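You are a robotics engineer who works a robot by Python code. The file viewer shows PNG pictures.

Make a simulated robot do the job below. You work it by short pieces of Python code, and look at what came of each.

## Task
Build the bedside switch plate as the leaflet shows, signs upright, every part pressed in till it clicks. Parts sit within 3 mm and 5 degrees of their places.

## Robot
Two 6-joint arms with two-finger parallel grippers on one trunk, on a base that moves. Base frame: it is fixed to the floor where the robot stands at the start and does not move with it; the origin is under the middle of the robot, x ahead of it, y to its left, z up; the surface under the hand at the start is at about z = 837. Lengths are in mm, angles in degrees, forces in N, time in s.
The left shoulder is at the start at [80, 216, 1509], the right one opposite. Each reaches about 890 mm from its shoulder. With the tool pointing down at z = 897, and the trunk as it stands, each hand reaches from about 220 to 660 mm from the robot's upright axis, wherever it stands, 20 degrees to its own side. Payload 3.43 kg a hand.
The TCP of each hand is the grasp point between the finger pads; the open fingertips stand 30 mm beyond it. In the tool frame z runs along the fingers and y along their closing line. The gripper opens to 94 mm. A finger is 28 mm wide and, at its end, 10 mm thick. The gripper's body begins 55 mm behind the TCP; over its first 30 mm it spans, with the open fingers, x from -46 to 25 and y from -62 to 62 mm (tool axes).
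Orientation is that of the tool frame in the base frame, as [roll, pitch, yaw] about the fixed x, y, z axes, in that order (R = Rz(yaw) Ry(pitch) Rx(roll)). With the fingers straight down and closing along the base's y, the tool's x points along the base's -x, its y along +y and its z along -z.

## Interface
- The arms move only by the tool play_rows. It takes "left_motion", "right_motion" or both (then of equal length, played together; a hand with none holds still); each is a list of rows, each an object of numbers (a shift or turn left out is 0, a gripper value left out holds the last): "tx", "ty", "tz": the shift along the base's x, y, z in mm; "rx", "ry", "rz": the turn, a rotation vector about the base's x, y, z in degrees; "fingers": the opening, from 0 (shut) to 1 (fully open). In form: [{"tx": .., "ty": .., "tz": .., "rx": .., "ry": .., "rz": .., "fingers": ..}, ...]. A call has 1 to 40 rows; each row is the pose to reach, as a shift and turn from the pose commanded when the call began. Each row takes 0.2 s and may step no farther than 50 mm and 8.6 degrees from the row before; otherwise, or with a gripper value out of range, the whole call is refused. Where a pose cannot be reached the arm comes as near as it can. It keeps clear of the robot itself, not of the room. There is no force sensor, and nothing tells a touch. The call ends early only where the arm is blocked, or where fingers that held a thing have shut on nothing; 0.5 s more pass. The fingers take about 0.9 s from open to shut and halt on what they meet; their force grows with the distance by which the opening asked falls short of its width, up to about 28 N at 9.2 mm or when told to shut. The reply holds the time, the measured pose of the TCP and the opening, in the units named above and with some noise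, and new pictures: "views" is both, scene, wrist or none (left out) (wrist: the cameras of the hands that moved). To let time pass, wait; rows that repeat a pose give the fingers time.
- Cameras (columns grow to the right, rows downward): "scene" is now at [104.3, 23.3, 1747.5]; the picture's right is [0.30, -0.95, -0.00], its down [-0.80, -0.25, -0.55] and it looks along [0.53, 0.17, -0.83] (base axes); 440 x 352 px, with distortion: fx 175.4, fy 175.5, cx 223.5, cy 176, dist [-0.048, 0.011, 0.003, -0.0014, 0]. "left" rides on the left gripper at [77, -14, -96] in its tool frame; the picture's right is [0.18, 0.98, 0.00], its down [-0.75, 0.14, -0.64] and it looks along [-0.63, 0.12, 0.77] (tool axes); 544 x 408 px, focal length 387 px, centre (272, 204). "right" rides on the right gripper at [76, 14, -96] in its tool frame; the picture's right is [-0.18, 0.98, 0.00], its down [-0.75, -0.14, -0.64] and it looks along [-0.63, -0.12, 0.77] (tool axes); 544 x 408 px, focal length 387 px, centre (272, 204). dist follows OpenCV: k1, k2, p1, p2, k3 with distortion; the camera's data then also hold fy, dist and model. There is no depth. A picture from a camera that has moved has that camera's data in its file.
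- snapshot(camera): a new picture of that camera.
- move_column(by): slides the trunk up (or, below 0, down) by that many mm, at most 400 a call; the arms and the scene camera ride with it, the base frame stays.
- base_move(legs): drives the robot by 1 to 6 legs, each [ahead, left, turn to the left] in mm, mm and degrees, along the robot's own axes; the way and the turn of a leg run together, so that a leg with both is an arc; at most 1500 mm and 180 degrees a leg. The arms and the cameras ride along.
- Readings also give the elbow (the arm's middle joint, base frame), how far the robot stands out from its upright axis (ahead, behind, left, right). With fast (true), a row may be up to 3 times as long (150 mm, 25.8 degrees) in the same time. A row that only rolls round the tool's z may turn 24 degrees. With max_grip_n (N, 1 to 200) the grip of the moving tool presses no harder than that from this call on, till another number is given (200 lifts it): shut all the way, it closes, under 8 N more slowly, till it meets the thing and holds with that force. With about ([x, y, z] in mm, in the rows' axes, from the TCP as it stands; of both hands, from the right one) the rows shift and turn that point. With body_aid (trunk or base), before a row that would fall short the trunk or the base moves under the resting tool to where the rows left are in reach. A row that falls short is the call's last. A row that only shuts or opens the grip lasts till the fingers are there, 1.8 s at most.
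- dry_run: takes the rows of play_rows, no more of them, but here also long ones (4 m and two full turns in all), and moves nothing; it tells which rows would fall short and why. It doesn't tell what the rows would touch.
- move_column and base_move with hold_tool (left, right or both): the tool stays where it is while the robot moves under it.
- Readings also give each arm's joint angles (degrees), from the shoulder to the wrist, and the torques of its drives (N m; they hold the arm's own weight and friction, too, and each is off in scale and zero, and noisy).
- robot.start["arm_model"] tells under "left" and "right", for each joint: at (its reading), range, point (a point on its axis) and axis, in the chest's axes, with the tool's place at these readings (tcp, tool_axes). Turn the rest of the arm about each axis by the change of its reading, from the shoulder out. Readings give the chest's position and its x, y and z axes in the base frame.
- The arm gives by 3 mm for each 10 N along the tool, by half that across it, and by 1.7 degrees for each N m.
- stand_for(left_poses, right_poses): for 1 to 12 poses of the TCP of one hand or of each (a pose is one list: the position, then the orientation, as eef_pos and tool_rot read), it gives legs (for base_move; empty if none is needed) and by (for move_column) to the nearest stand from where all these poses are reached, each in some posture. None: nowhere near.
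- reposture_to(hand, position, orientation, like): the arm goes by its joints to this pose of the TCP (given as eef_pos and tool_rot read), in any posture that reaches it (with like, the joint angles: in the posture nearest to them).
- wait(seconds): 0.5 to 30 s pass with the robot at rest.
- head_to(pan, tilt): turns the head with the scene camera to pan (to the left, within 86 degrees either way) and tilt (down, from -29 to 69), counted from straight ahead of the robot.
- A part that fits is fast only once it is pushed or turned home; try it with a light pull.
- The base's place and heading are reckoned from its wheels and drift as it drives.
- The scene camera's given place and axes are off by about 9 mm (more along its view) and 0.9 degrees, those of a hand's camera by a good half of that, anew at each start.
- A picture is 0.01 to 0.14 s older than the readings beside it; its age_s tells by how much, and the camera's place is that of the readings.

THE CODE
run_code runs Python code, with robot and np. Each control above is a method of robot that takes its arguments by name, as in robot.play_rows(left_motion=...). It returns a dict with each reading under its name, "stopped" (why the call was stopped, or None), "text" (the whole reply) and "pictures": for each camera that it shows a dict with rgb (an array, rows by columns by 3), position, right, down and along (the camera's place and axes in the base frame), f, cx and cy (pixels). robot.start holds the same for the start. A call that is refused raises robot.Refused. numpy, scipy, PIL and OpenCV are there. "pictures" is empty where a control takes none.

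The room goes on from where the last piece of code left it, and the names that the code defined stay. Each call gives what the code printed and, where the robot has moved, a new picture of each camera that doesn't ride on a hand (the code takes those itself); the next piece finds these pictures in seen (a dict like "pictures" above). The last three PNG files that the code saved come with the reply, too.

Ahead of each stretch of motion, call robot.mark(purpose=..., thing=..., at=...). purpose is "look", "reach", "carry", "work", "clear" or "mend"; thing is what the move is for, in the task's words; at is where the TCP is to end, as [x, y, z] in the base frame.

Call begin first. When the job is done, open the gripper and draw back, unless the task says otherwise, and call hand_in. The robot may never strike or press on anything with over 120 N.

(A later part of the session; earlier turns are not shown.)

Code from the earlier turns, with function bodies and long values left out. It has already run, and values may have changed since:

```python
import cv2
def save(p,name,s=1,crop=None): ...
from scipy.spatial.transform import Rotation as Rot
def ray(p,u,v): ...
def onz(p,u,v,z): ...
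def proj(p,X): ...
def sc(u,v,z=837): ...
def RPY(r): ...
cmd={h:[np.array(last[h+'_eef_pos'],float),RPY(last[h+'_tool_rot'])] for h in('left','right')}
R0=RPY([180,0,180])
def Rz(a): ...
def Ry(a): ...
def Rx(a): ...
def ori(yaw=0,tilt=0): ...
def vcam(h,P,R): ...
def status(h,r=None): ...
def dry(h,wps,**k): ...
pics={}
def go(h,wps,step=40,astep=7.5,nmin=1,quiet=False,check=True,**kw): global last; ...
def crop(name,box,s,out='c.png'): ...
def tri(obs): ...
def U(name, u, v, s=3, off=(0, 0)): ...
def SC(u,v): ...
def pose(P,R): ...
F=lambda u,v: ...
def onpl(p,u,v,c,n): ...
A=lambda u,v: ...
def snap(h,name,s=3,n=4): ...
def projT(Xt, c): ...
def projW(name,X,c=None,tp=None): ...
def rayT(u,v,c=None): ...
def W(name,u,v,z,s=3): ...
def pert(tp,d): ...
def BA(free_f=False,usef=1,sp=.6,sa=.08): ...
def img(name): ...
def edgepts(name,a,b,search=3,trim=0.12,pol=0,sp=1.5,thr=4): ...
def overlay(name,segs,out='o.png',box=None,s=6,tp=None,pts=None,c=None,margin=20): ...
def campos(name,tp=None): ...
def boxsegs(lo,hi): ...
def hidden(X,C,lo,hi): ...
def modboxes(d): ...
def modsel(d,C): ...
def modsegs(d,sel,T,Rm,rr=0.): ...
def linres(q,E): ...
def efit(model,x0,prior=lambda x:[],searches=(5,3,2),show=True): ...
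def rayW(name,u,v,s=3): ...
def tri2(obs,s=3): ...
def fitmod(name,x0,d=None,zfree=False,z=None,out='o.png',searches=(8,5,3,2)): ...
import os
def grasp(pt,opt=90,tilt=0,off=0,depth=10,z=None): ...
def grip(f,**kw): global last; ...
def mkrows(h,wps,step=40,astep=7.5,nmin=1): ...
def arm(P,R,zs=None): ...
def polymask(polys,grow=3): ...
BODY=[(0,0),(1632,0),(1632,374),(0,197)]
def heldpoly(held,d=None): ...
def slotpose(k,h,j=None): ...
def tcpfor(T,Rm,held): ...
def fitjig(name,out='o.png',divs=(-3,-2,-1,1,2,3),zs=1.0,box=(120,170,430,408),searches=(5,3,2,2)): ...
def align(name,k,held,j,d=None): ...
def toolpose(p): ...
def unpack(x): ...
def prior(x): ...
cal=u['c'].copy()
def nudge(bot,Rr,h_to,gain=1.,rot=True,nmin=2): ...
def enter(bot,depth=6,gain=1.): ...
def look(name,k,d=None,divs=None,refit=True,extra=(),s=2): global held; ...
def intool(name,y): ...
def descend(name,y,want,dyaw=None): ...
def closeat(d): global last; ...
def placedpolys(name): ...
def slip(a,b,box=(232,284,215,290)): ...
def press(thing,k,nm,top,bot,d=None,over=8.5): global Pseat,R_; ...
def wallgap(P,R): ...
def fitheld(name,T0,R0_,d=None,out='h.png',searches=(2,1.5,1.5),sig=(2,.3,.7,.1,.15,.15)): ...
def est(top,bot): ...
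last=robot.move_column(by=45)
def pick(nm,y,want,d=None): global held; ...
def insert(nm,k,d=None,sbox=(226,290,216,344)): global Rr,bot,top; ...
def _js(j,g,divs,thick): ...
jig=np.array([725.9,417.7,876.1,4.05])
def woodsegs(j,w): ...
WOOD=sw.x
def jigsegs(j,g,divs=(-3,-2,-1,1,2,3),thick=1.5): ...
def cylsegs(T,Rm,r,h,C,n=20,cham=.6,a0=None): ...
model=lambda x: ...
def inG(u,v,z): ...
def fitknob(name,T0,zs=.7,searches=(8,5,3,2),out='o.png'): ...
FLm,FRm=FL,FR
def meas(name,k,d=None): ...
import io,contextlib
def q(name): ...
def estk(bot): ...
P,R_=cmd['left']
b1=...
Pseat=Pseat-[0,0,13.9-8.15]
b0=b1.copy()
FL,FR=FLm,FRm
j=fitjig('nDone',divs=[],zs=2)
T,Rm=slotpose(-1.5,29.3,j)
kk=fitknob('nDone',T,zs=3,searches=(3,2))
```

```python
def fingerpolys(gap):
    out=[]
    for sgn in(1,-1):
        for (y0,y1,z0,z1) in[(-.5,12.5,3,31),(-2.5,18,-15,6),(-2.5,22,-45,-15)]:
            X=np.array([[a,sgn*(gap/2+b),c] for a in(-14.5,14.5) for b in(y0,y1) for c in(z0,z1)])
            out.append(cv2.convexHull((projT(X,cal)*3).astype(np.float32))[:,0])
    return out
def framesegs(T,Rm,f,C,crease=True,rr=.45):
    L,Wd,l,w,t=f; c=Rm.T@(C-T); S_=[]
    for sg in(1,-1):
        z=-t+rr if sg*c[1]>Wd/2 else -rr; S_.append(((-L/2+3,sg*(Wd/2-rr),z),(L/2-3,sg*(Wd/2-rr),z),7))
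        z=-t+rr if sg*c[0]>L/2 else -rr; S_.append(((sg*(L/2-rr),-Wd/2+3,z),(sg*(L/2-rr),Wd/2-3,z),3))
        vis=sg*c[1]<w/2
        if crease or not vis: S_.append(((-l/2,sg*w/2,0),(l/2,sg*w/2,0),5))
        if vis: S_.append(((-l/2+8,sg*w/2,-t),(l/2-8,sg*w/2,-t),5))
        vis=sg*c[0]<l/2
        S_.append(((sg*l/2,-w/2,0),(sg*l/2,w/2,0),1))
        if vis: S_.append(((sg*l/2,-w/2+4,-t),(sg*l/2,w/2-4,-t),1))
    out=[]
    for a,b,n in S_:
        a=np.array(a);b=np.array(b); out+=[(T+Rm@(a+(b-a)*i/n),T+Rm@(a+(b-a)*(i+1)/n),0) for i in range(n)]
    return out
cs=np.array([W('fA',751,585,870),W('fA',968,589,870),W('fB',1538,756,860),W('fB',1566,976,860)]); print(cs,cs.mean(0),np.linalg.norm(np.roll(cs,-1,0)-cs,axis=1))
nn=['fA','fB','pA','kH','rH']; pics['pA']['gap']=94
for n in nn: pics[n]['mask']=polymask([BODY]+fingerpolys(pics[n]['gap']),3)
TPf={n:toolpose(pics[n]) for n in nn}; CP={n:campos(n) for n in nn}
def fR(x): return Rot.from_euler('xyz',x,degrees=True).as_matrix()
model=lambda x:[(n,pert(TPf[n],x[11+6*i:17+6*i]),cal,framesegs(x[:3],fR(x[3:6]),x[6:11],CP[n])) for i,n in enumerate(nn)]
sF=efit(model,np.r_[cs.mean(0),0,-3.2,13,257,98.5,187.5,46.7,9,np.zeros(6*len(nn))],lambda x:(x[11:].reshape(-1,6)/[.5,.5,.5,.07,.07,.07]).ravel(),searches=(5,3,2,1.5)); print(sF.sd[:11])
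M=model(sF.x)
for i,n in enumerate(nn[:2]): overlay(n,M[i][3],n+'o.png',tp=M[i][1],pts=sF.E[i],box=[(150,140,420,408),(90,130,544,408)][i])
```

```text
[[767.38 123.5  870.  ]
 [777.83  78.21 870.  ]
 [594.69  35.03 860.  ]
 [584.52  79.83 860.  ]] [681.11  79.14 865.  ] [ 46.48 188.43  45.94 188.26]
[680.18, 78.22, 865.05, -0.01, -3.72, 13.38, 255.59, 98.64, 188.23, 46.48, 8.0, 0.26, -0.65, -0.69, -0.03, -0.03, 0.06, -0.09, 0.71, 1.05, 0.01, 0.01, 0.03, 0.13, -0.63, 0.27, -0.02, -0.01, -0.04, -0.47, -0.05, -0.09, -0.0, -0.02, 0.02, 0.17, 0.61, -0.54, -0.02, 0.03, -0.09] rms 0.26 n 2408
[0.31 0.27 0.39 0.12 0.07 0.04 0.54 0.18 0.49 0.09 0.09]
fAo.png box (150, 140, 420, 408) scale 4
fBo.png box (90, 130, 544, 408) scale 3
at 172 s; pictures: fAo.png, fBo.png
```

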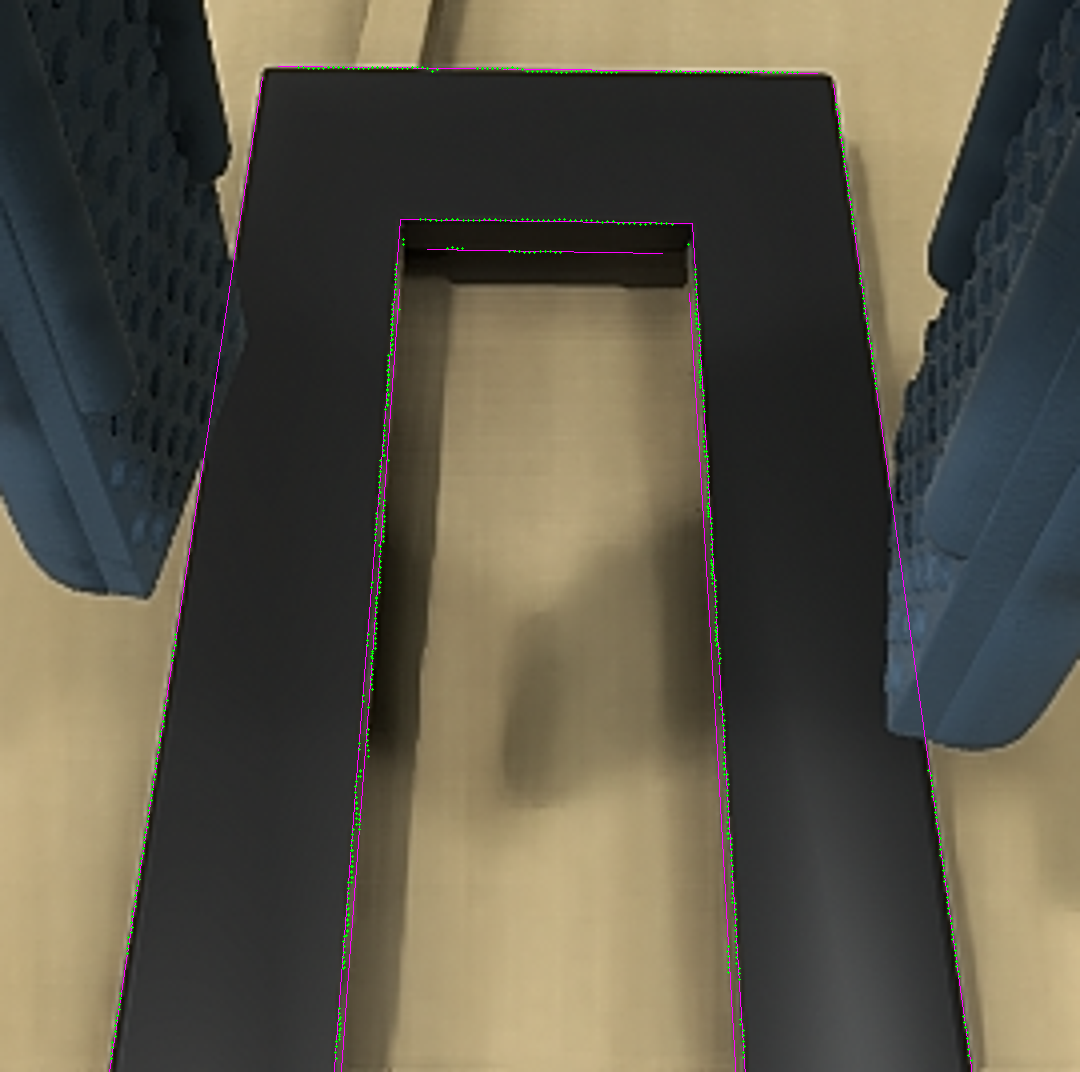

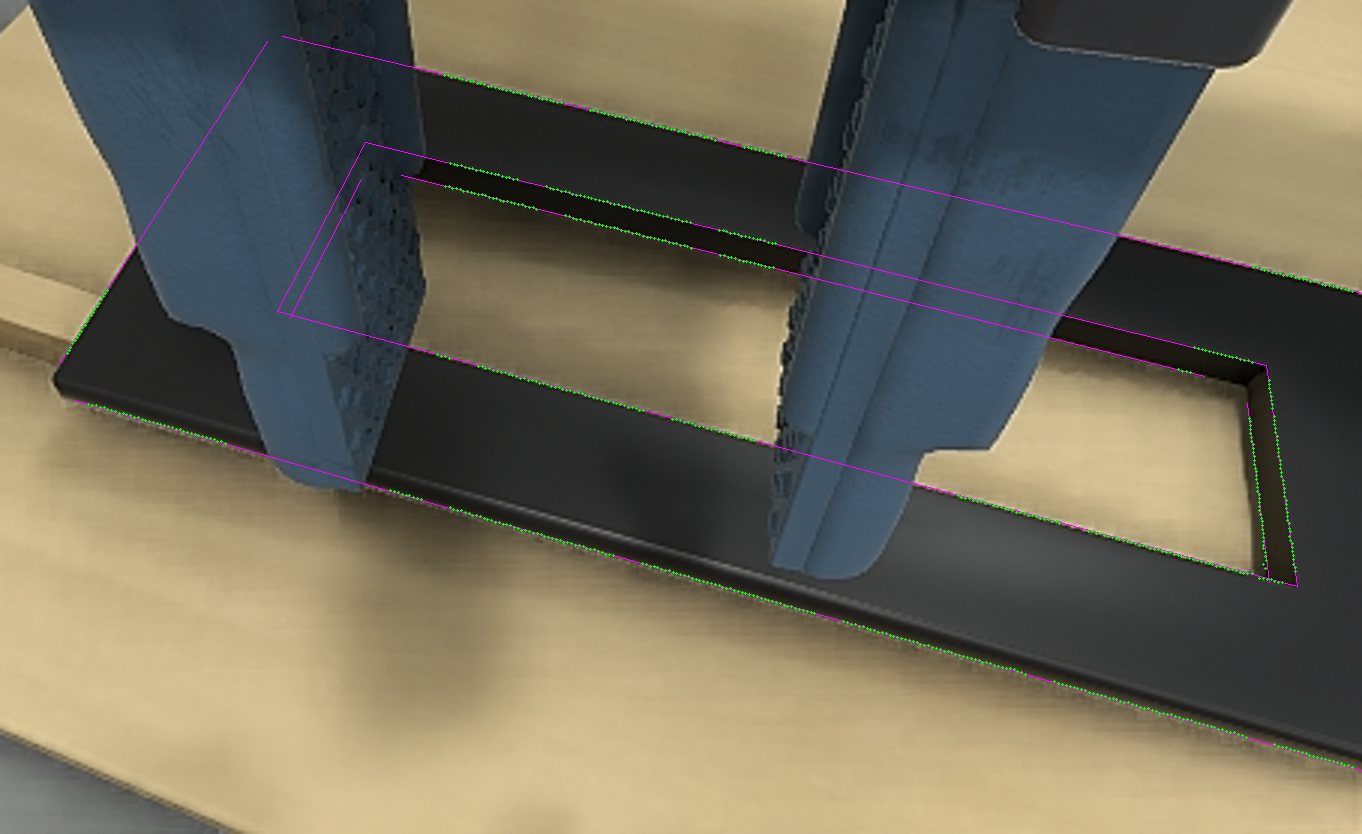

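```python
FD=sF.x[6:11].copy(); FT=sF.x[:3].copy(); FRm_=fR(sF.x[3:6])
BAR=(FD[1]+FD[3])/4; gp=np.array([6.5,-BAR,25.])      # TCP in the frame's axes
G=FT+FRm_@gp; R=Rot.from_matrix(FRm_)*R0
robot.mark(purpose='reach',thing='cover frame',at=list(G))
OFF=np.array([-1.8,-.6,0.])
go('left',[(G+[0,15,42],R),(G+[-1.3,0,20]-OFF,R)],step=35,astep=8.2)
p=snap('left','fH',2); p['mask']=polymask([BODY]+fingerpolys(p['gap']),2)
def fitframe(name,T,Rm,sig=(3,3,1,.15,.15,.5),searches=(6,3,2,1.5),out='o.png',box=(0,70,420,408),tp=None):
    tp=tp or toolpose(pics[name]);C=campos(name,tp); pose=lambda x:(T+Rm@x[:3],Rm@Rot.from_rotvec(np.radians(x[3:])).as_matrix())
    model=lambda x:[(name,tp,cal,framesegs(*pose(x),FD,C))]
    s=efit(model,np.zeros(6),lambda x:x/np.array(sig),searches=searches); print(' sd',s.sd); overlay(name,model(s.x)[0][3],out,tp=tp,pts=s.E[0],box=box)
    T2,R2=pose(s.x); print('TCP in frame',R2.T@(tp[0]-T2),'tool turn',np.degrees((Rot.from_matrix(R2.T@tp[1])*R0.inv()).as_rotvec())); return T2,R2
T2,R2=fitframe('fH',FT,FRm_)
```

```text
left t 174.9 pos [692.7, 44.6, 910.3] rot [179.9, 3.5, -166.8] gap 42.5 stopped None 
  q [53.8, -1.5, 0.0, 104.4, -0.6, -99.4, 8.9] tq [0.37, 7.02, -0.1, 6.62, 0.07, 0.05, -0.01] elbow [361.7, 17.9, 1081.2] chest [119.0, -62.5, 1443.7] err [-1.1  -0.05 -0.12]
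[-0.66, 0.34, 0.55, -0.42, -0.13, -0.07] rms 0.26 n 743
 sd [0.27 0.03 0.11 0.1  0.1  0.04]
o.png box (0, 70, 420, 408) scale 3
TCP in frame [  7.95 -35.57  44.36] tool turn [ 0.53  0.31 -0.06]
at 175 s; pictures: scene, fH.png, o.png
```

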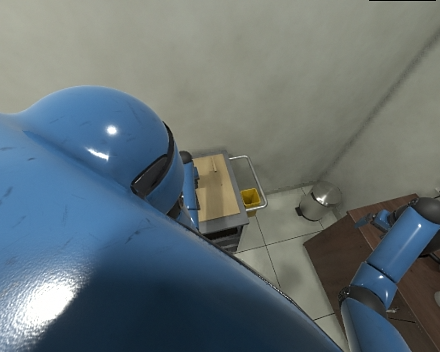

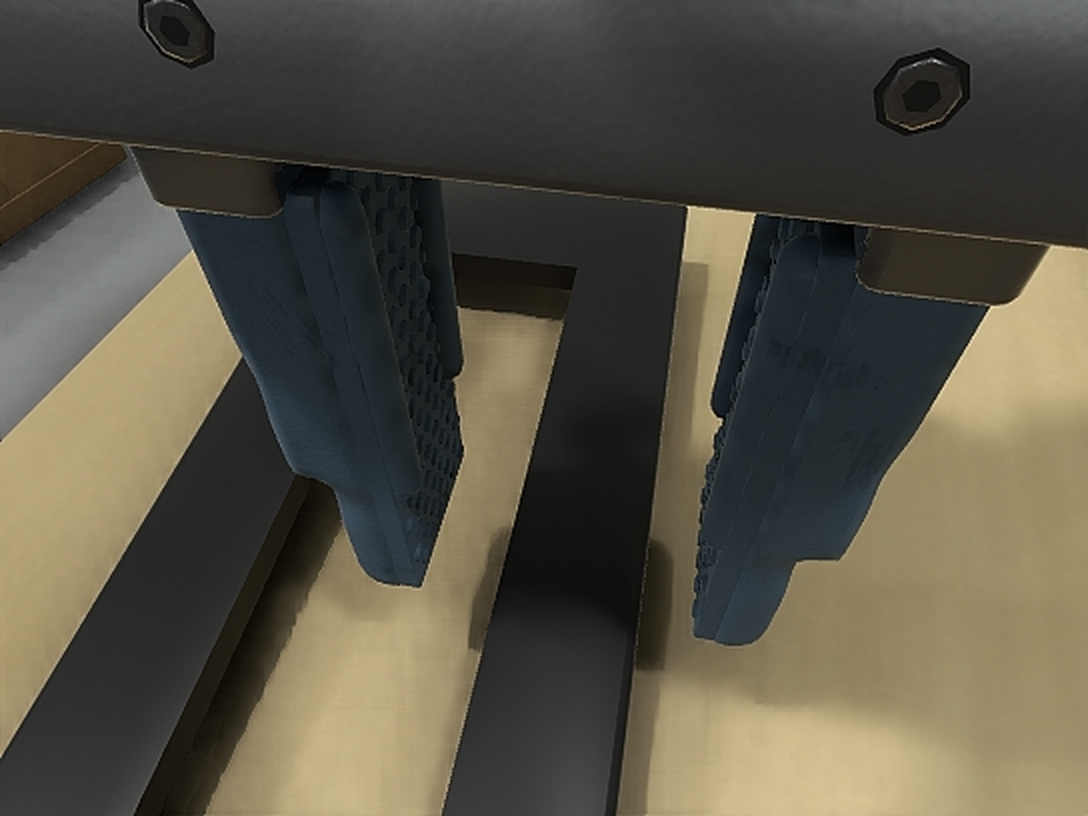

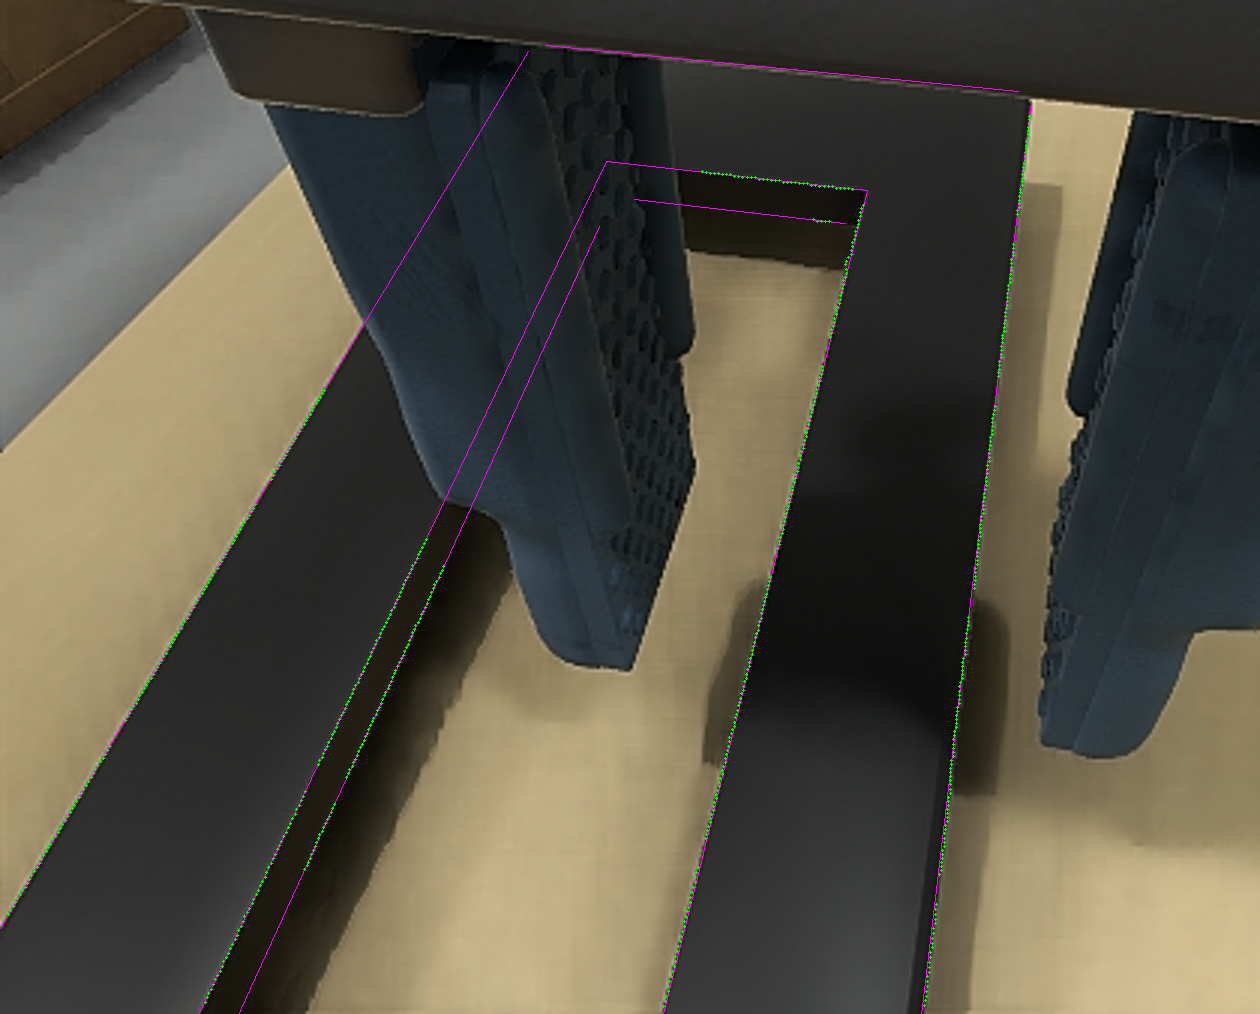

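```python
P,R=cmd['left']; tp=toolpose(pics['fH']); d=(T2+R2@gp)-tp[0]
go('left',[(P+d,R)],step=8)
p=snap('left','fG',2); p['mask']=polymask([BODY]+fingerpolys(p['gap']),1)
T2,R2=fitframe('fG',T2,R2,searches=(4,2,1.5)); os.remove('fG.png')
```

```text
left t 175.8 pos [692.1, 41.6, 888.9] rot [-180.0, 3.5, -166.8] gap 42.5 stopped None 
  q [53.6, -1.7, 0.0, 100.9, -0.6, -95.8, 9.2] tq [-0.01, 7.65, -0.06, 6.42, -0.03, 0.12, 0.01] elbow [360.6, 18.8, 1078.5] chest [118.8, -62.4, 1443.7] err [-1.76 -2.19 -2.11]
[-1.46, -0.82, -0.15, -0.37, 0.0, 0.08] rms 0.25 n 739
 sd [0.33 0.03 0.09 0.09 0.09 0.04]
o.png box (0, 70, 420, 408) scale 3
TCP in frame [  7.17 -37.19  23.65] tool turn [ 0.81  0.3  -0.15]
at 176 s; pictures: scene, o.png
```

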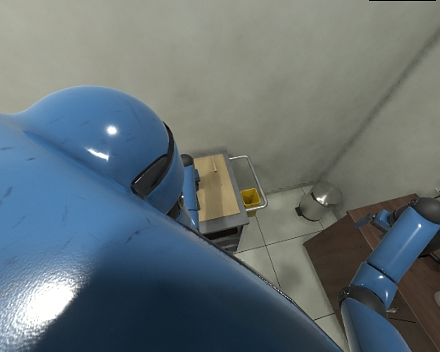

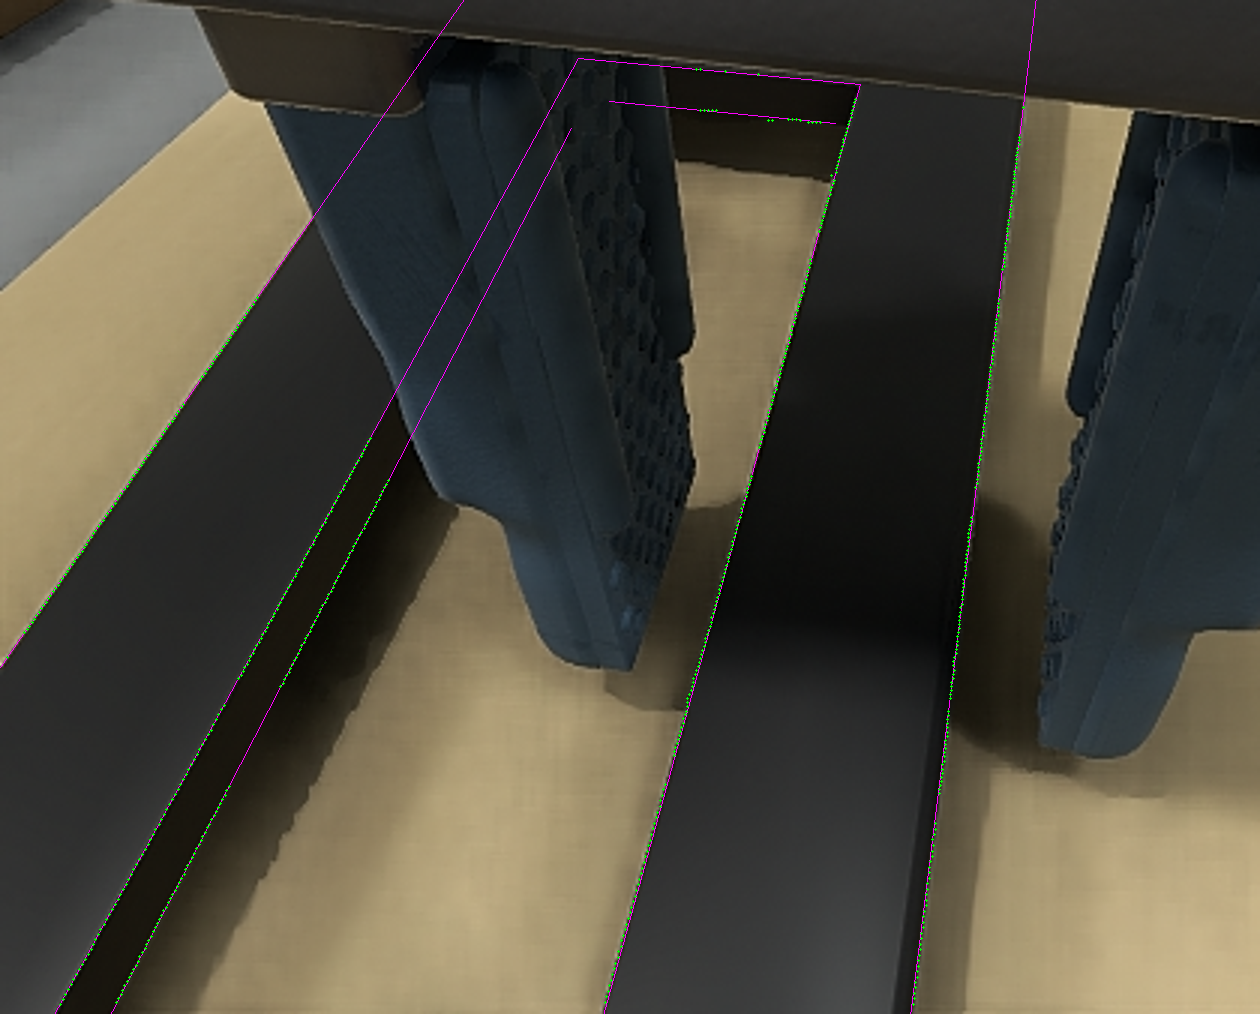

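```python
P,R=cmd['left']
go('left',[(P+R2@[0,.5,1.6],R)],step=8)
p=snap('left','fG2',1); p['mask']=polymask([BODY]+fingerpolys(p['gap']),1); os.remove('fG2.png')
T2,R2=fitframe('fG2',T2,FRm_,searches=(4,2,1.5)); zz=(R2.T@(toolpose(p)[0]-T2))[2]
assert 24.3<zz<26.3
closeat([0,0,0])
P0,R=cmd['left']
robot.mark(purpose='carry',thing='cover frame',at=[690,408,919])
go('left',[(P0+[0,0,12],R),(P0+[0,8,45],ori(8,1.5))],step=15)
p=snap('left','fL',2); p['mask']=polymask([BODY]+fingerpolys(p['gap']),1)
Pg,Rg=toolpose(pics['fG2']); P,Rt=toolpose(p); h0=(Rg.T@(T2-Pg),Rg.T@R2)
T3,R3=fitframe('fL',P+Rt@h0[0],Rt@h0[1],sig=(1,2,1,1,.5,.5),searches=(6,3,2,1.5))
```

```text
left t 176.4 pos [691.3, 43.2, 891.6] rot [180.0, 3.6, -166.8] gap 42.5 stopped None 
  q [53.6, -1.8, 0.0, 101.4, -0.6, -96.1, 9.2] tq [-0.28, 7.74, -0.01, 6.12, -0.05, 0.14, 0.05] elbow [363.2, 17.9, 1081.4] chest [118.8, -62.4, 1443.7] err [-2.33 -1.07 -1.  ]
[1.01, 0.95, -0.02, -0.58, -0.07, 0.01] rms 0.29 n 762
 sd [0.29 0.03 0.09 0.09 0.09 0.04]
o.png box (0, 70, 420, 408) scale 3
TCP in frame [  6.07 -37.03  25.83] tool turn [ 0.59  0.19 -0.18]
left t 177.3 pos [693.1, 42.7, 890.4] rot [180.0, 3.4, -166.8] gap 25.7 stopped None 
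  q [53.5, -1.7, 0.0, 101.3, -0.6, -96.1, 9.2] tq [0.21, 7.69, -0.05, 6.9, -0.04, 0.05, 0.01] elbow [363.2, 17.9, 1081.4] chest [119.1, -62.4, 1443.7] err [-0.53 -1.57 -2.2 ]
left t 178.6 pos [694.0, 49.5, 936.0] rot [180.0, 1.3, -171.8] gap 25.7 stopped None 
  q [55.0, 0.6, 0.0, 106.8, 0.0, -106.1, 2.8] tq [-0.23, 8.69, -0.22, 6.85, -0.09, -0.1, 0.05] elbow [374.8, 18.9, 1082.5] chest [119.0, -62.5, 1443.7] err [ 0.37 -2.77 -1.6 ]
[-0.25, -0.69, 1.02, -0.05, 0.17, -0.15] rms 0.23 n 611
 sd [0.48 0.04 0.15 0.15 0.13 0.06]
o.png box (0, 70, 420, 408) scale 3
TCP in frame [  6.34 -36.34  24.8 ] tool turn [ 0.64  0.02 -0.02]
at 179 s; pictures: scene, fL.png, o.png
```

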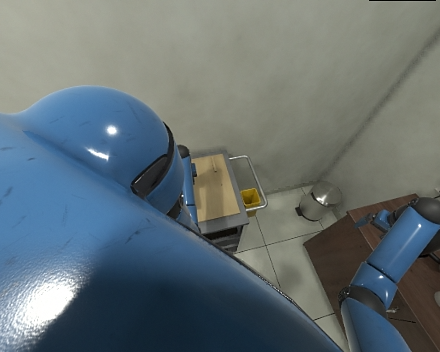

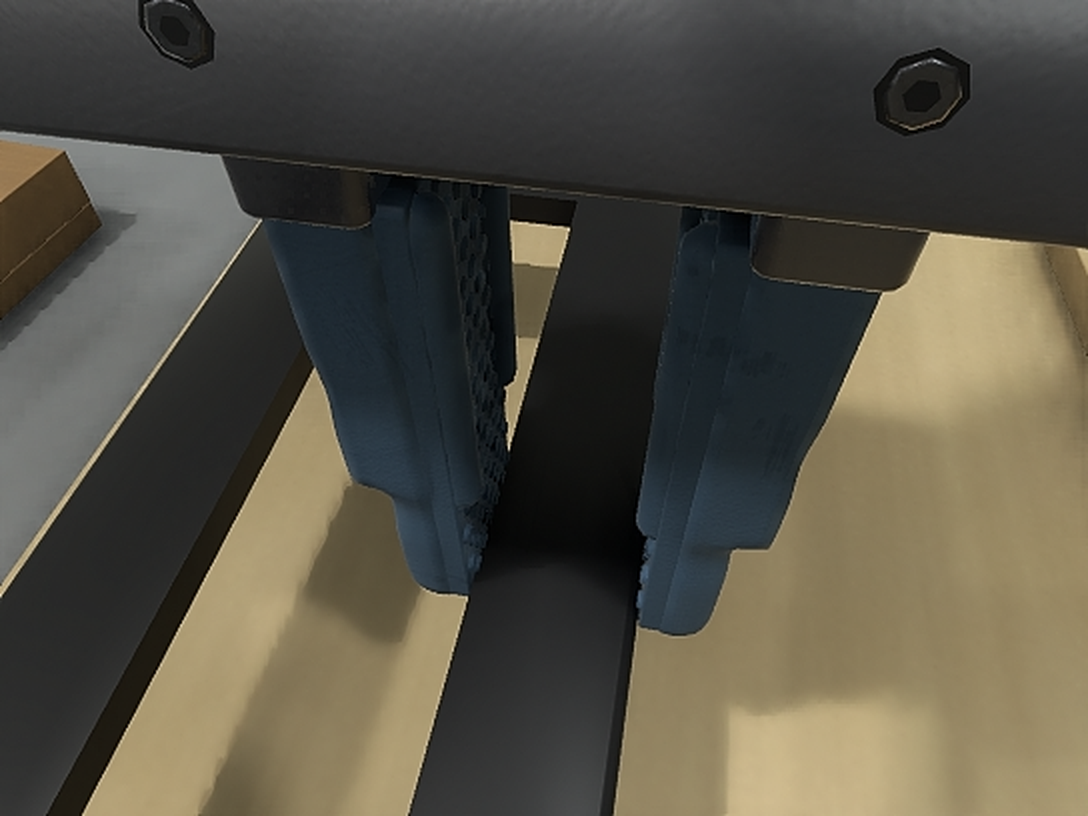

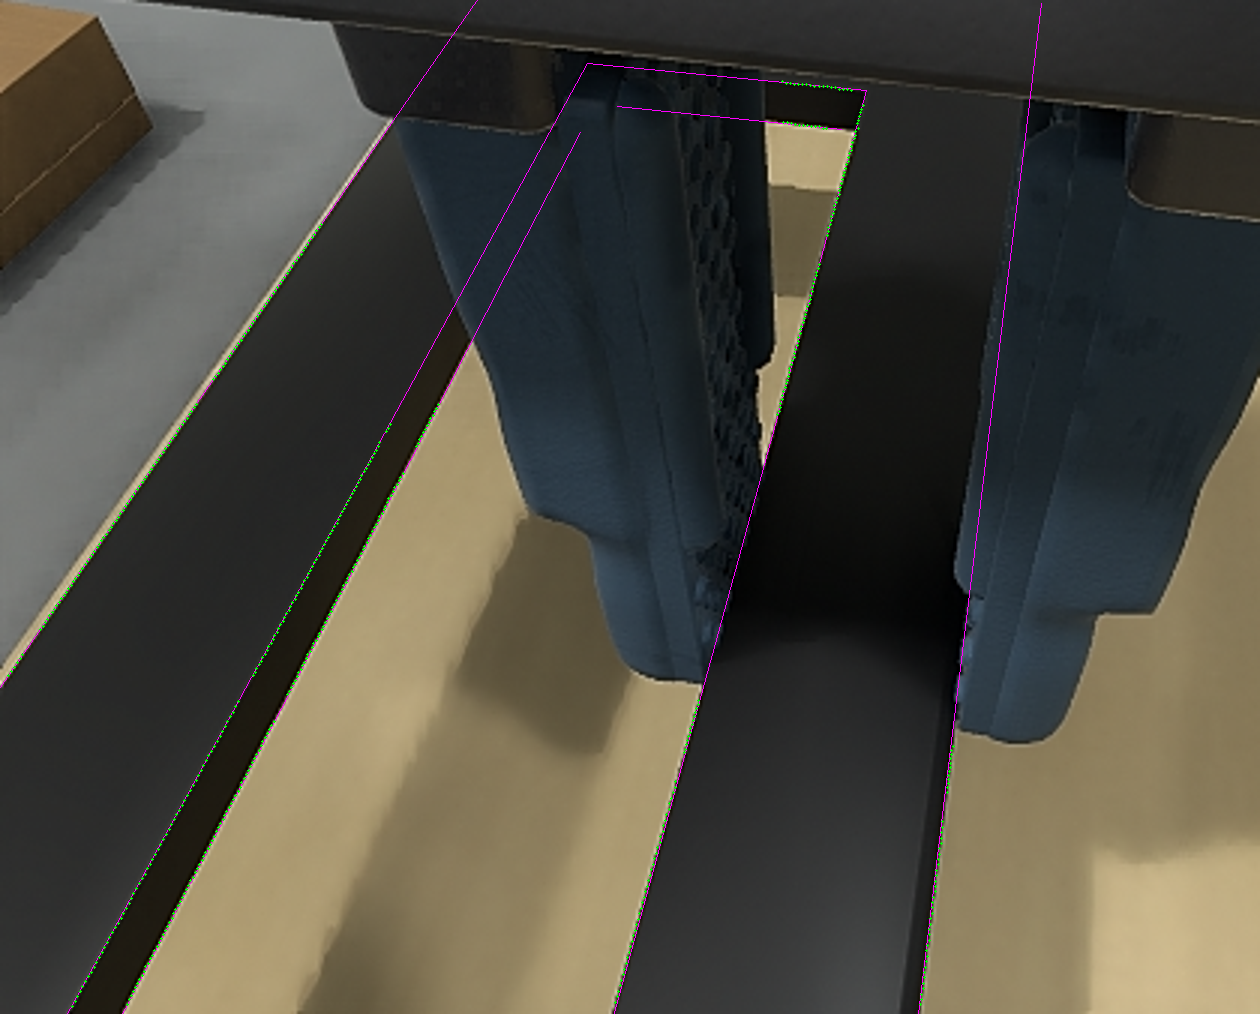

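```python
def framesegs(T,Rm,f,C):
    L,Wd,l,w,t,r=f; c=Rm.T@(C-T); S_=[]
    def sil(h,cc):   # tangent point on a rounded outer edge; h half size, cc camera coordinate
        zc=-t+r if cc>h else -r; v=np.array([cc-(h-r),c[2]-zc]); n=np.array([v[1],-v[0]])/np.linalg.norm(v); return h-r+r*n[0],zc+r*n[1]
    for sg in(1,-1):
        y_,z=sil(Wd/2,sg*c[1]); S_.append(((-L/2+3,sg*y_,z),(L/2-3,sg*y_,z),7))
        x_,z=sil(L/2,sg*c[0]); S_.append(((sg*x_,-Wd/2+3,z),(sg*x_,Wd/2-3,z),3))
        vis=w/2-sg*c[1]
        if vis<0 or vis>40: S_.append(((-l/2,sg*w/2,0),(l/2,sg*w/2,0),5))
        if vis>0: S_.append(((-l/2+8,sg*w/2,-t),(l/2-8,sg*w/2,-t),5))
        S_.append(((sg*l/2,-w/2,0),(sg*l/2,w/2,0),1))
        if sg*c[0]<l/2: S_.append(((sg*l/2,-w/2+2,-t),(sg*l/2,w/2-2,-t),1))
    out=[]
    for a,b,n in S_:
        a=np.array(a);b=np.array(b); out+=[(T+Rm@(a+(b-a)*i/n),T+Rm@(a+(b-a)*(i+1)/n),0) for i in range(n)]
    return out
nn=['fA','fB','pA','kH','rH','fH','fG','fG2']; TPf={n:toolpose(pics[n]) for n in nn}; CP={n:campos(n) for n in nn}
model=lambda x:[(n,pert(TPf[n],x[12+6*i:18+6*i]),cal,framesegs(x[:3],fR(x[3:6]),x[6:12],CP[n])) for i,n in enumerate(nn)]
sF2=efit(model,np.r_[sF.x[:11],1.5,np.zeros(6*len(nn))],lambda x:(x[12:].reshape(-1,6)/[.5,.5,.5,.07,.07,.07]).ravel(),searches=(5,2,1.5),show=False); print(sF2.x[:12],sF2.sd[:12])
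FD=sF2.x[6:12].copy()
T3,R3=fitframe('fL',T3,toolpose(pics['fL'])[1]@R0.inv().as_matrix(),sig=(2,2,2,.3,.15,.5),searches=(3,2,1.5)); os.remove('o.png')
P,Rt=toolpose(pics['fL']); heldF=(Rt.T@(T3-P),Rt.T@R3)
def framepose(h,j=None):
    T,Rm=slotpose(0,h+FD[4],j); return T,Rm@Rz(-90).as_matrix()
Ph,Rh=tcpfor(*framepose(13+8),heldF); print(Ph,Rh.as_euler('xyz',degrees=True),arm(Ph,Rh),arm(Ph-[0,0,12],Rh))
```

```text
[680.11  78.34 864.9   -0.09  -3.73  13.39 255.69  98.58 188.23  46.38   7.99   1.74] [0.26 0.21 0.3  0.09 0.05 0.03 0.49 0.17 0.47 0.08 0.05 0.13]
[0.97, 0.21, -0.64, 0.01, -0.08, -0.04] rms 0.13 n 618
 sd [0.38 0.04 0.12 0.12 0.1  0.05]
o.png box (0, 70, 420, 408) scale 3
TCP in frame [  5.45 -36.26  25.85] tool turn [-0.01  0.08  0.04]
[690.11 409.71 930.95] [-179.99   -0.08   94.09] {'D': 613, 'wrist': np.float64(94.7), 'dirn': np.float64(47.9), 'clear': 75} {'D': 619, 'wrist': np.float64(92.5), 'dirn': np.float64(47.9), 'clear': 73}
at 179 s; pictures: none, as the robot has not moved
```

```python
robot.mark(purpose='carry',thing='cover frame',at=list(Ph-[0,0,11.5]))
go('left',[([692,115,955],ori(-8,0)),([690,345,955],Rh),(Ph+[.5,0,21],Rh),(Ph+[.5,.5,-1],Rh)],step=28,astep=7)
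p=snap('left','f1',3)
```

```text
left t 182.9 pos [688.8, 410.7, 928.5] rot [-180.0, -0.3, 94.0] gap 25.7 stopped None 
  q [97.7, 29.2, 0.0, 65.6, -0.2, -94.7, -134.0] tq [-0.31, 15.87, -0.04, 6.9, -0.06, -0.07, 0.06] elbow [472.8, 173.3, 1146.9] chest [119.3, -62.3, 1443.7] err [-1.81  0.49 -1.45]
at 183 s; pictures: scene, f1.png
```

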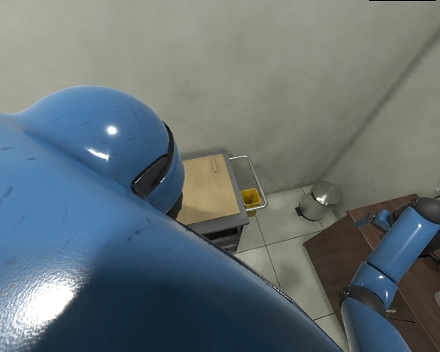

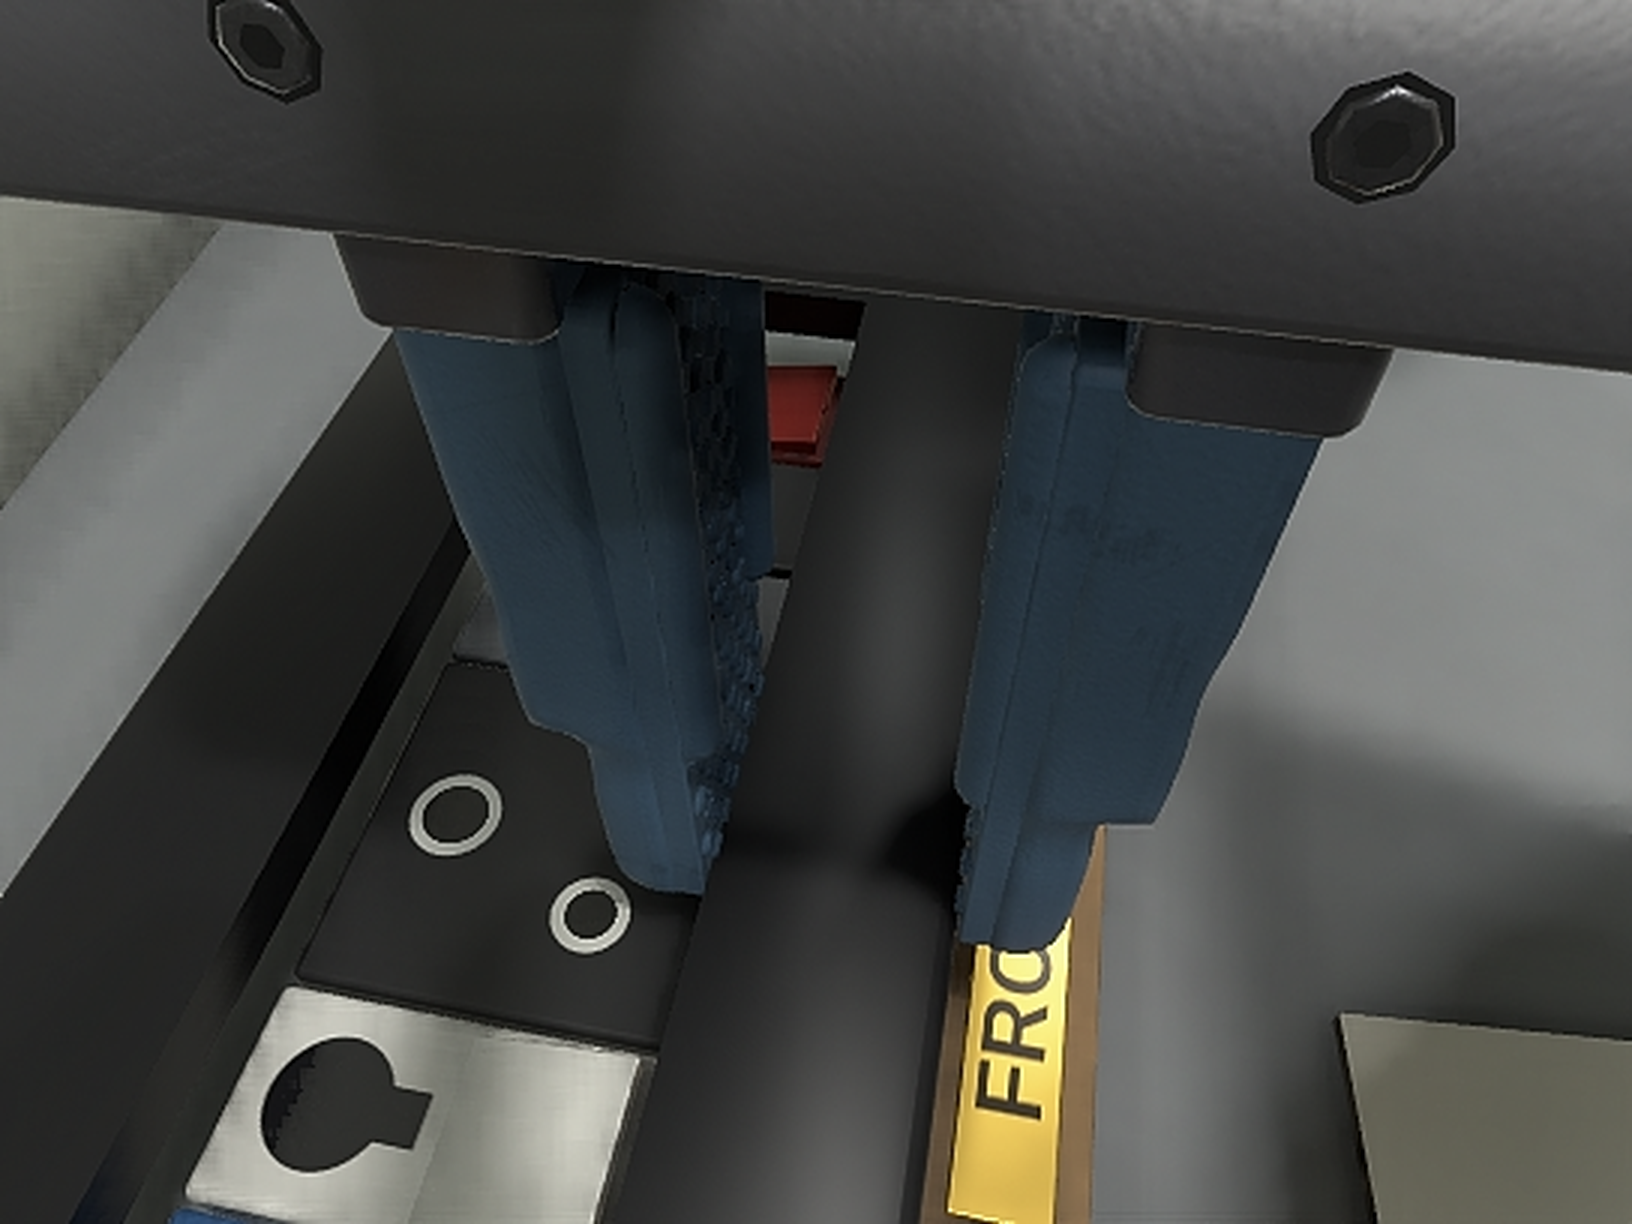

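```python
ref=['sT','gT','kT','n2','nP','wT','nT']
for n in ref:
    if 'j' not in pics[n]:
        SIDE=-1 if n[0] in 'sn' else 1
        with contextlib.redirect_stdout(io.StringIO()): pics[n]['j']=fitjig(n,divs={'sT':[-3,-2],'gT':[-3,-2],'kT':[-3],'wT':[1]}[n],zs=2)
    print(n,pics[n]['j'])
SIDE=-1
def inJ(n,u,v,z,s=2): j=pics[n]['j']; return Rz(j[3]).inv().apply(W(n,u,v,j[2]+z,s)-j[:3])
g0=np.r_[inJ('sT',498,496,13)[:2],5.4,inJ('sT',617,570,13)[:2],4.6,inJ('sT',440,714,13)[:2],7.2,13,inJ('sT',913,797,-1.5)[0],inJ('sT',998,813,-1.5)[0],inJ('sT',913,797,-1.5)[1],-1.5]; print(g0)
def featsegs(j,g):
    T=np.array(j[:3]);Rm=Rz(j[3]).as_matrix();out=[]
    for i in range(3):
        cx,cy,r=g[3*i:3*i+3]; A_=np.linspace(-2.4,2.4,11) if i==2 else np.linspace(0,2*np.pi,13); rr=r/(1-(A_[1]-A_[0])**2/12)
        X=[T+Rm@[cx+rr*np.cos(a),cy+rr*np.sin(a),g[9]] for a in A_]; out+=[(p_,q_,1 if i==2 else -1) for p_,q_ in zip(X[:-1],X[1:])]
    x0,x1,y1,z=g[10:14]
    for a,b in[((x0,0,z),(x0,y1,z)),((x1,0,z),(x1,y1,z)),((x0,y1,z),(x1,y1,z))]: out.append((T+Rm@a,T+Rm@b,0))
    return out
ref=['sT','gT','kT','n2','nP','nT']
for n in ref: pics[n]['mask']=polymask([BODY]+fingerpolys(pics[n]['gap']),2)
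TPr={n:toolpose(pics[n]) for n in ref}
sr=efit(lambda x:[(n,TPr[n],cal,featsegs(pics[n]['j'],x)) for n in ref],g0,lambda x:[(x[13]+1.5)/.3],searches=(3,2,1.5)); FG=sr.x; print(sr.sd)
def framepolys():
    out=[]
    for y0,y1 in[(FD[3]/2,FD[1]/2),(-FD[1]/2,-FD[3]/2)]:
        X=np.array([heldF[0]+heldF[1]@[a,b,c] for a in(-60,120) for b in(y0,y1) for c in(0,-8)]); out.append(cv2.convexHull((projT(X,cal)*3).astype(np.float32))[:,0])
    return out
def measF(name):
    pics[name]['mask']=polymask([BODY]+fingerpolys(25.7)+framepolys(),2); tp=toolpose(pics[name])
    model=lambda x:[(name,tp,cal,featsegs(x,FG)+woodsegs(x,WOOD)[3:6])]
    j0=np.r_[jig[:3],4.0]
    s=efit(model,j0,lambda x:(x-j0)/[3,3,1,.06],searches=(6,3,2,1.5)); print(' sd',s.sd); overlay(name,model(s.x)[0][3],'o.png',pts=s.E[0],box=(50,230,390,408)); pics[name]['j']=s.x
    T,Rm=slotpose(0,13,s.x); Rf=Rm.T@tp[1]@heldF[1]@Rz(90).as_matrix(); c=Rm.T@(tp[0]+tp[1]@heldF[0]-T)+Rf@[0,0,-8]
    print('frame underside rel. module tops',c,'angles',Rot.from_matrix(Rf).as_euler('xyz',degrees=True)); return c,Rf
c,Rf=measF('f1')
```

```text
sT [725.77 417.61 875.76   4.05]
gT [726.45 417.7  876.23   4.09]
kT [726.18 418.6  875.65   4.16]
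n2 [726.   418.   876.35   3.92]
nP [724.57 417.82 876.33   4.02]
wT [725.02 417.23 876.06   3.93]
nT [725.67 418.84 876.52   4.03]
[ 11.7    0.04   5.4   -8.83   9.67   4.6   11.52  35.08   7.2   13.   -54.36 -65.75  29.4   -1.5 ]
[11.4, -0.04, 5.62, -8.95, 9.53, 4.63, 11.52, 34.97, 6.79, 13.35, -54.27, -65.73, 29.62, -1.5] rms 0.23 n 781
[0.03 0.03 0.02 0.05 0.05 0.04 0.06 0.04 0.04 0.04 0.12 0.15 0.11 0.3 ]
[725.81, 417.27, 875.62, 4.01] rms 0.28 n 339
 sd [0.03 0.05 0.1  0.05]
o.png box (50, 230, 390, 408) scale 4
frame underside rel. module tops [-1.09  1.32  7.43] angles [ 0.13 -0.04  0.05]
at 183 s; pictures: o.png
```

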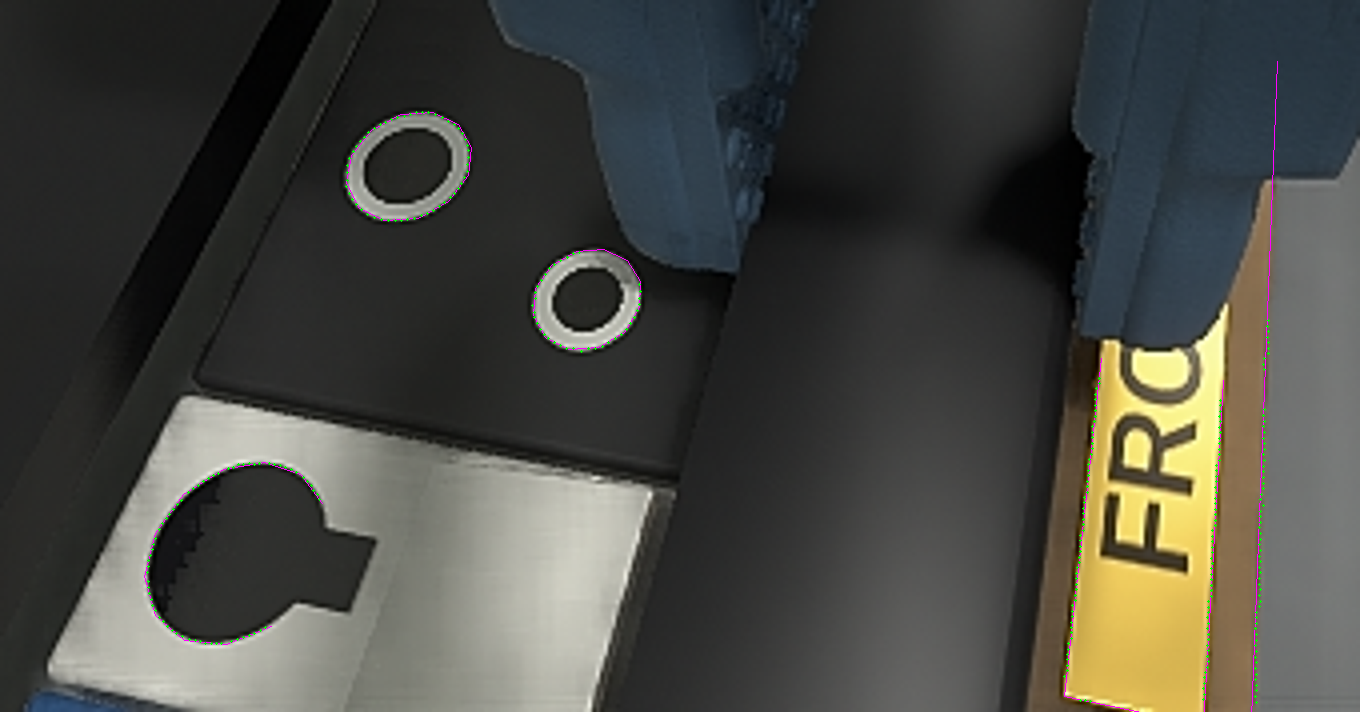

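```python
print(cmd['left'][0], jig, heldF, FD, c)
snap('left','f1b',2)
c,Rf=measF('f1b'); print(c)
```

```text
[690.61 410.21 929.95] [725.9  417.7  876.1    4.05] (array([ 5.38, 36.27, 25.85]), array([[-1., -0.,  0.],
       [-0.,  1., -0.],
       [-0., -0., -1.]])) [255.69  98.58 188.23  46.38   7.99   1.74] [-1.09  1.32  7.43]
[725.81, 417.27, 875.62, 4.01] rms 0.28 n 339
 sd [0.03 0.05 0.1  0.05]
o.png box (50, 230, 390, 408) scale 4
frame underside rel. module tops [-1.09  1.32  7.43] angles [ 0.13 -0.04  0.05]
[-1.09  1.32  7.43]
at 183 s; pictures: f1b.png, o.png
```

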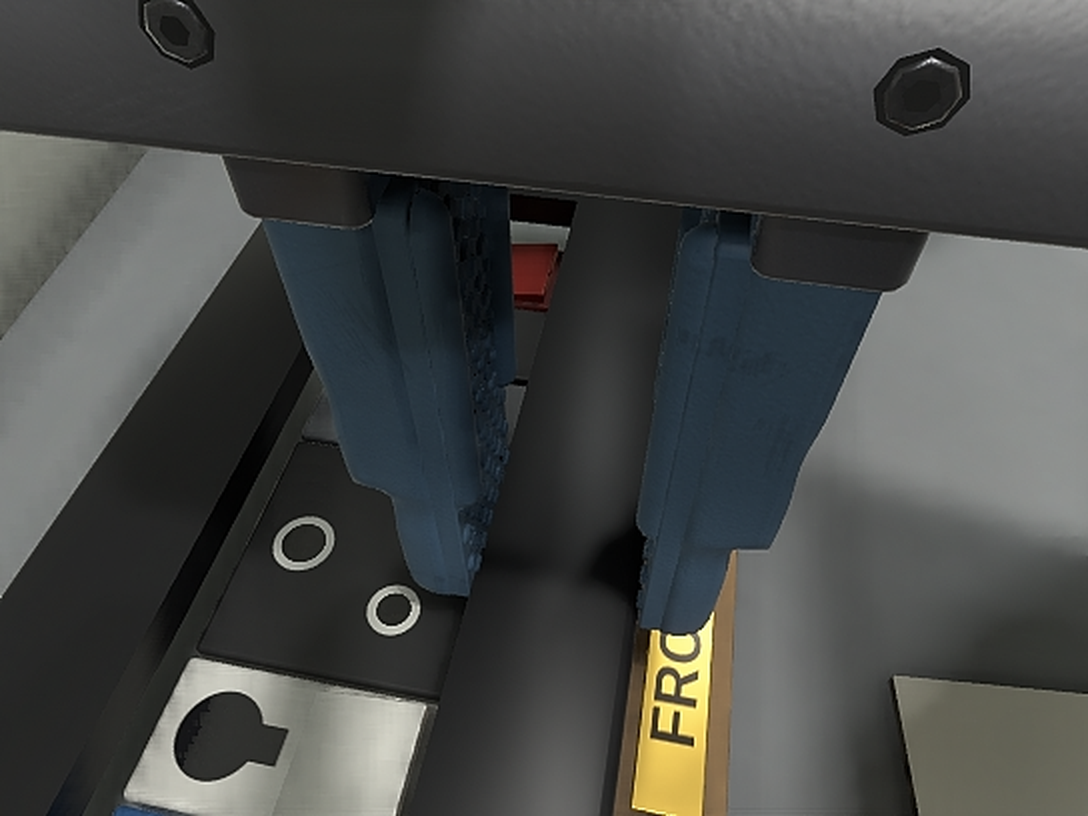

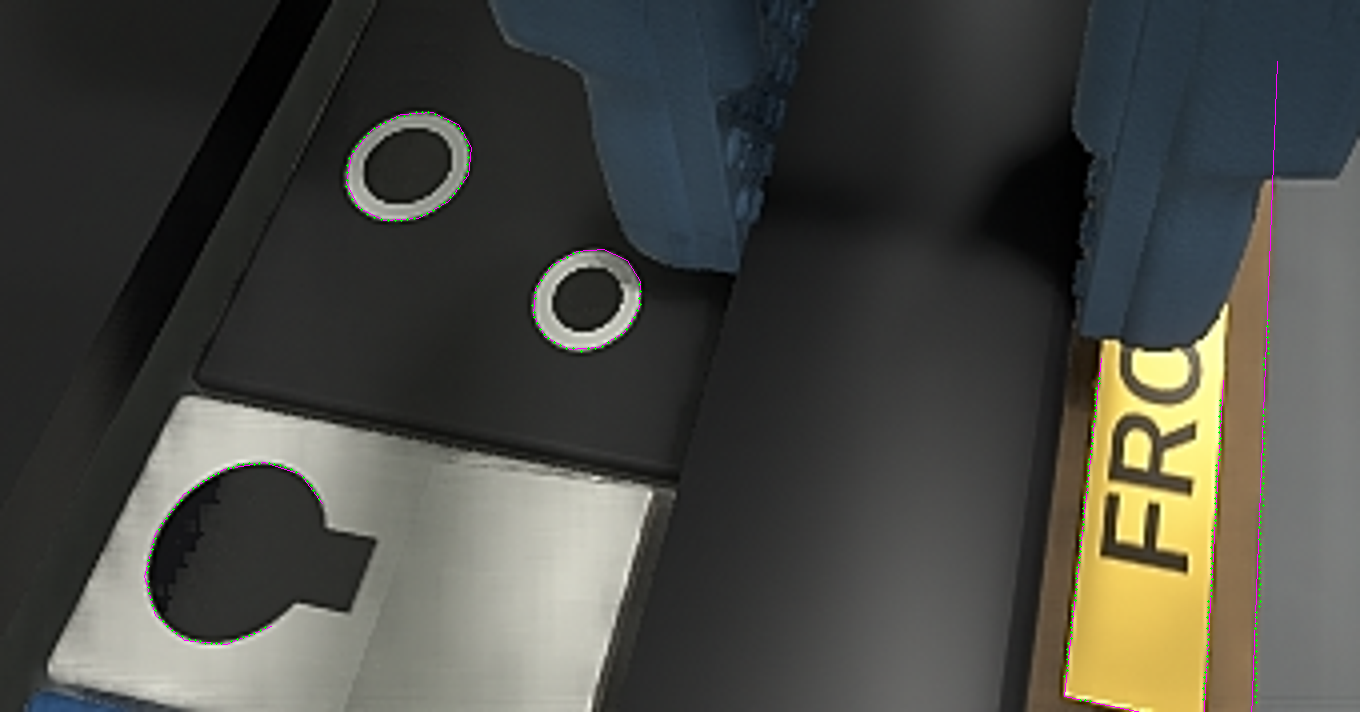

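```python
robot.mark(purpose='carry',thing='cover frame',at=[float(v) for v in (cmd['left'][0]+[1,-0.7,-10.7]).round(1)])
nudge(np.r_[c[0],c[1]-0.4,c[2]],Rf,2.5,gain=.8,rot=False)
snap('left','f2',2); c,Rf=measF('f2')
```

```text
left t 183.5 pos [689.5, 408.3, 926.1] rot [-179.9, -0.2, 94.0] gap 25.7 stopped None 
  q [97.4, 29.1, 0.0, 65.0, -0.2, -94.0, -133.7] tq [-0.18, 15.91, -0.01, 6.77, 0.02, 0.09, 0.0] elbow [476.1, 172.2, 1145.7] chest [119.2, -62.3, 1443.7] err [-2.03 -1.24  1.08]
[725.71, 417.31, 876.24, 4.01] rms 0.28 n 355
 sd [0.03 0.05 0.09 0.05]
o.png box (50, 230, 390, 408) scale 4
frame underside rel. module tops [-0.12 -0.77  3.37] angles [0.1  0.06 0.03]
at 184 s; pictures: scene, f2.png, o.png
```

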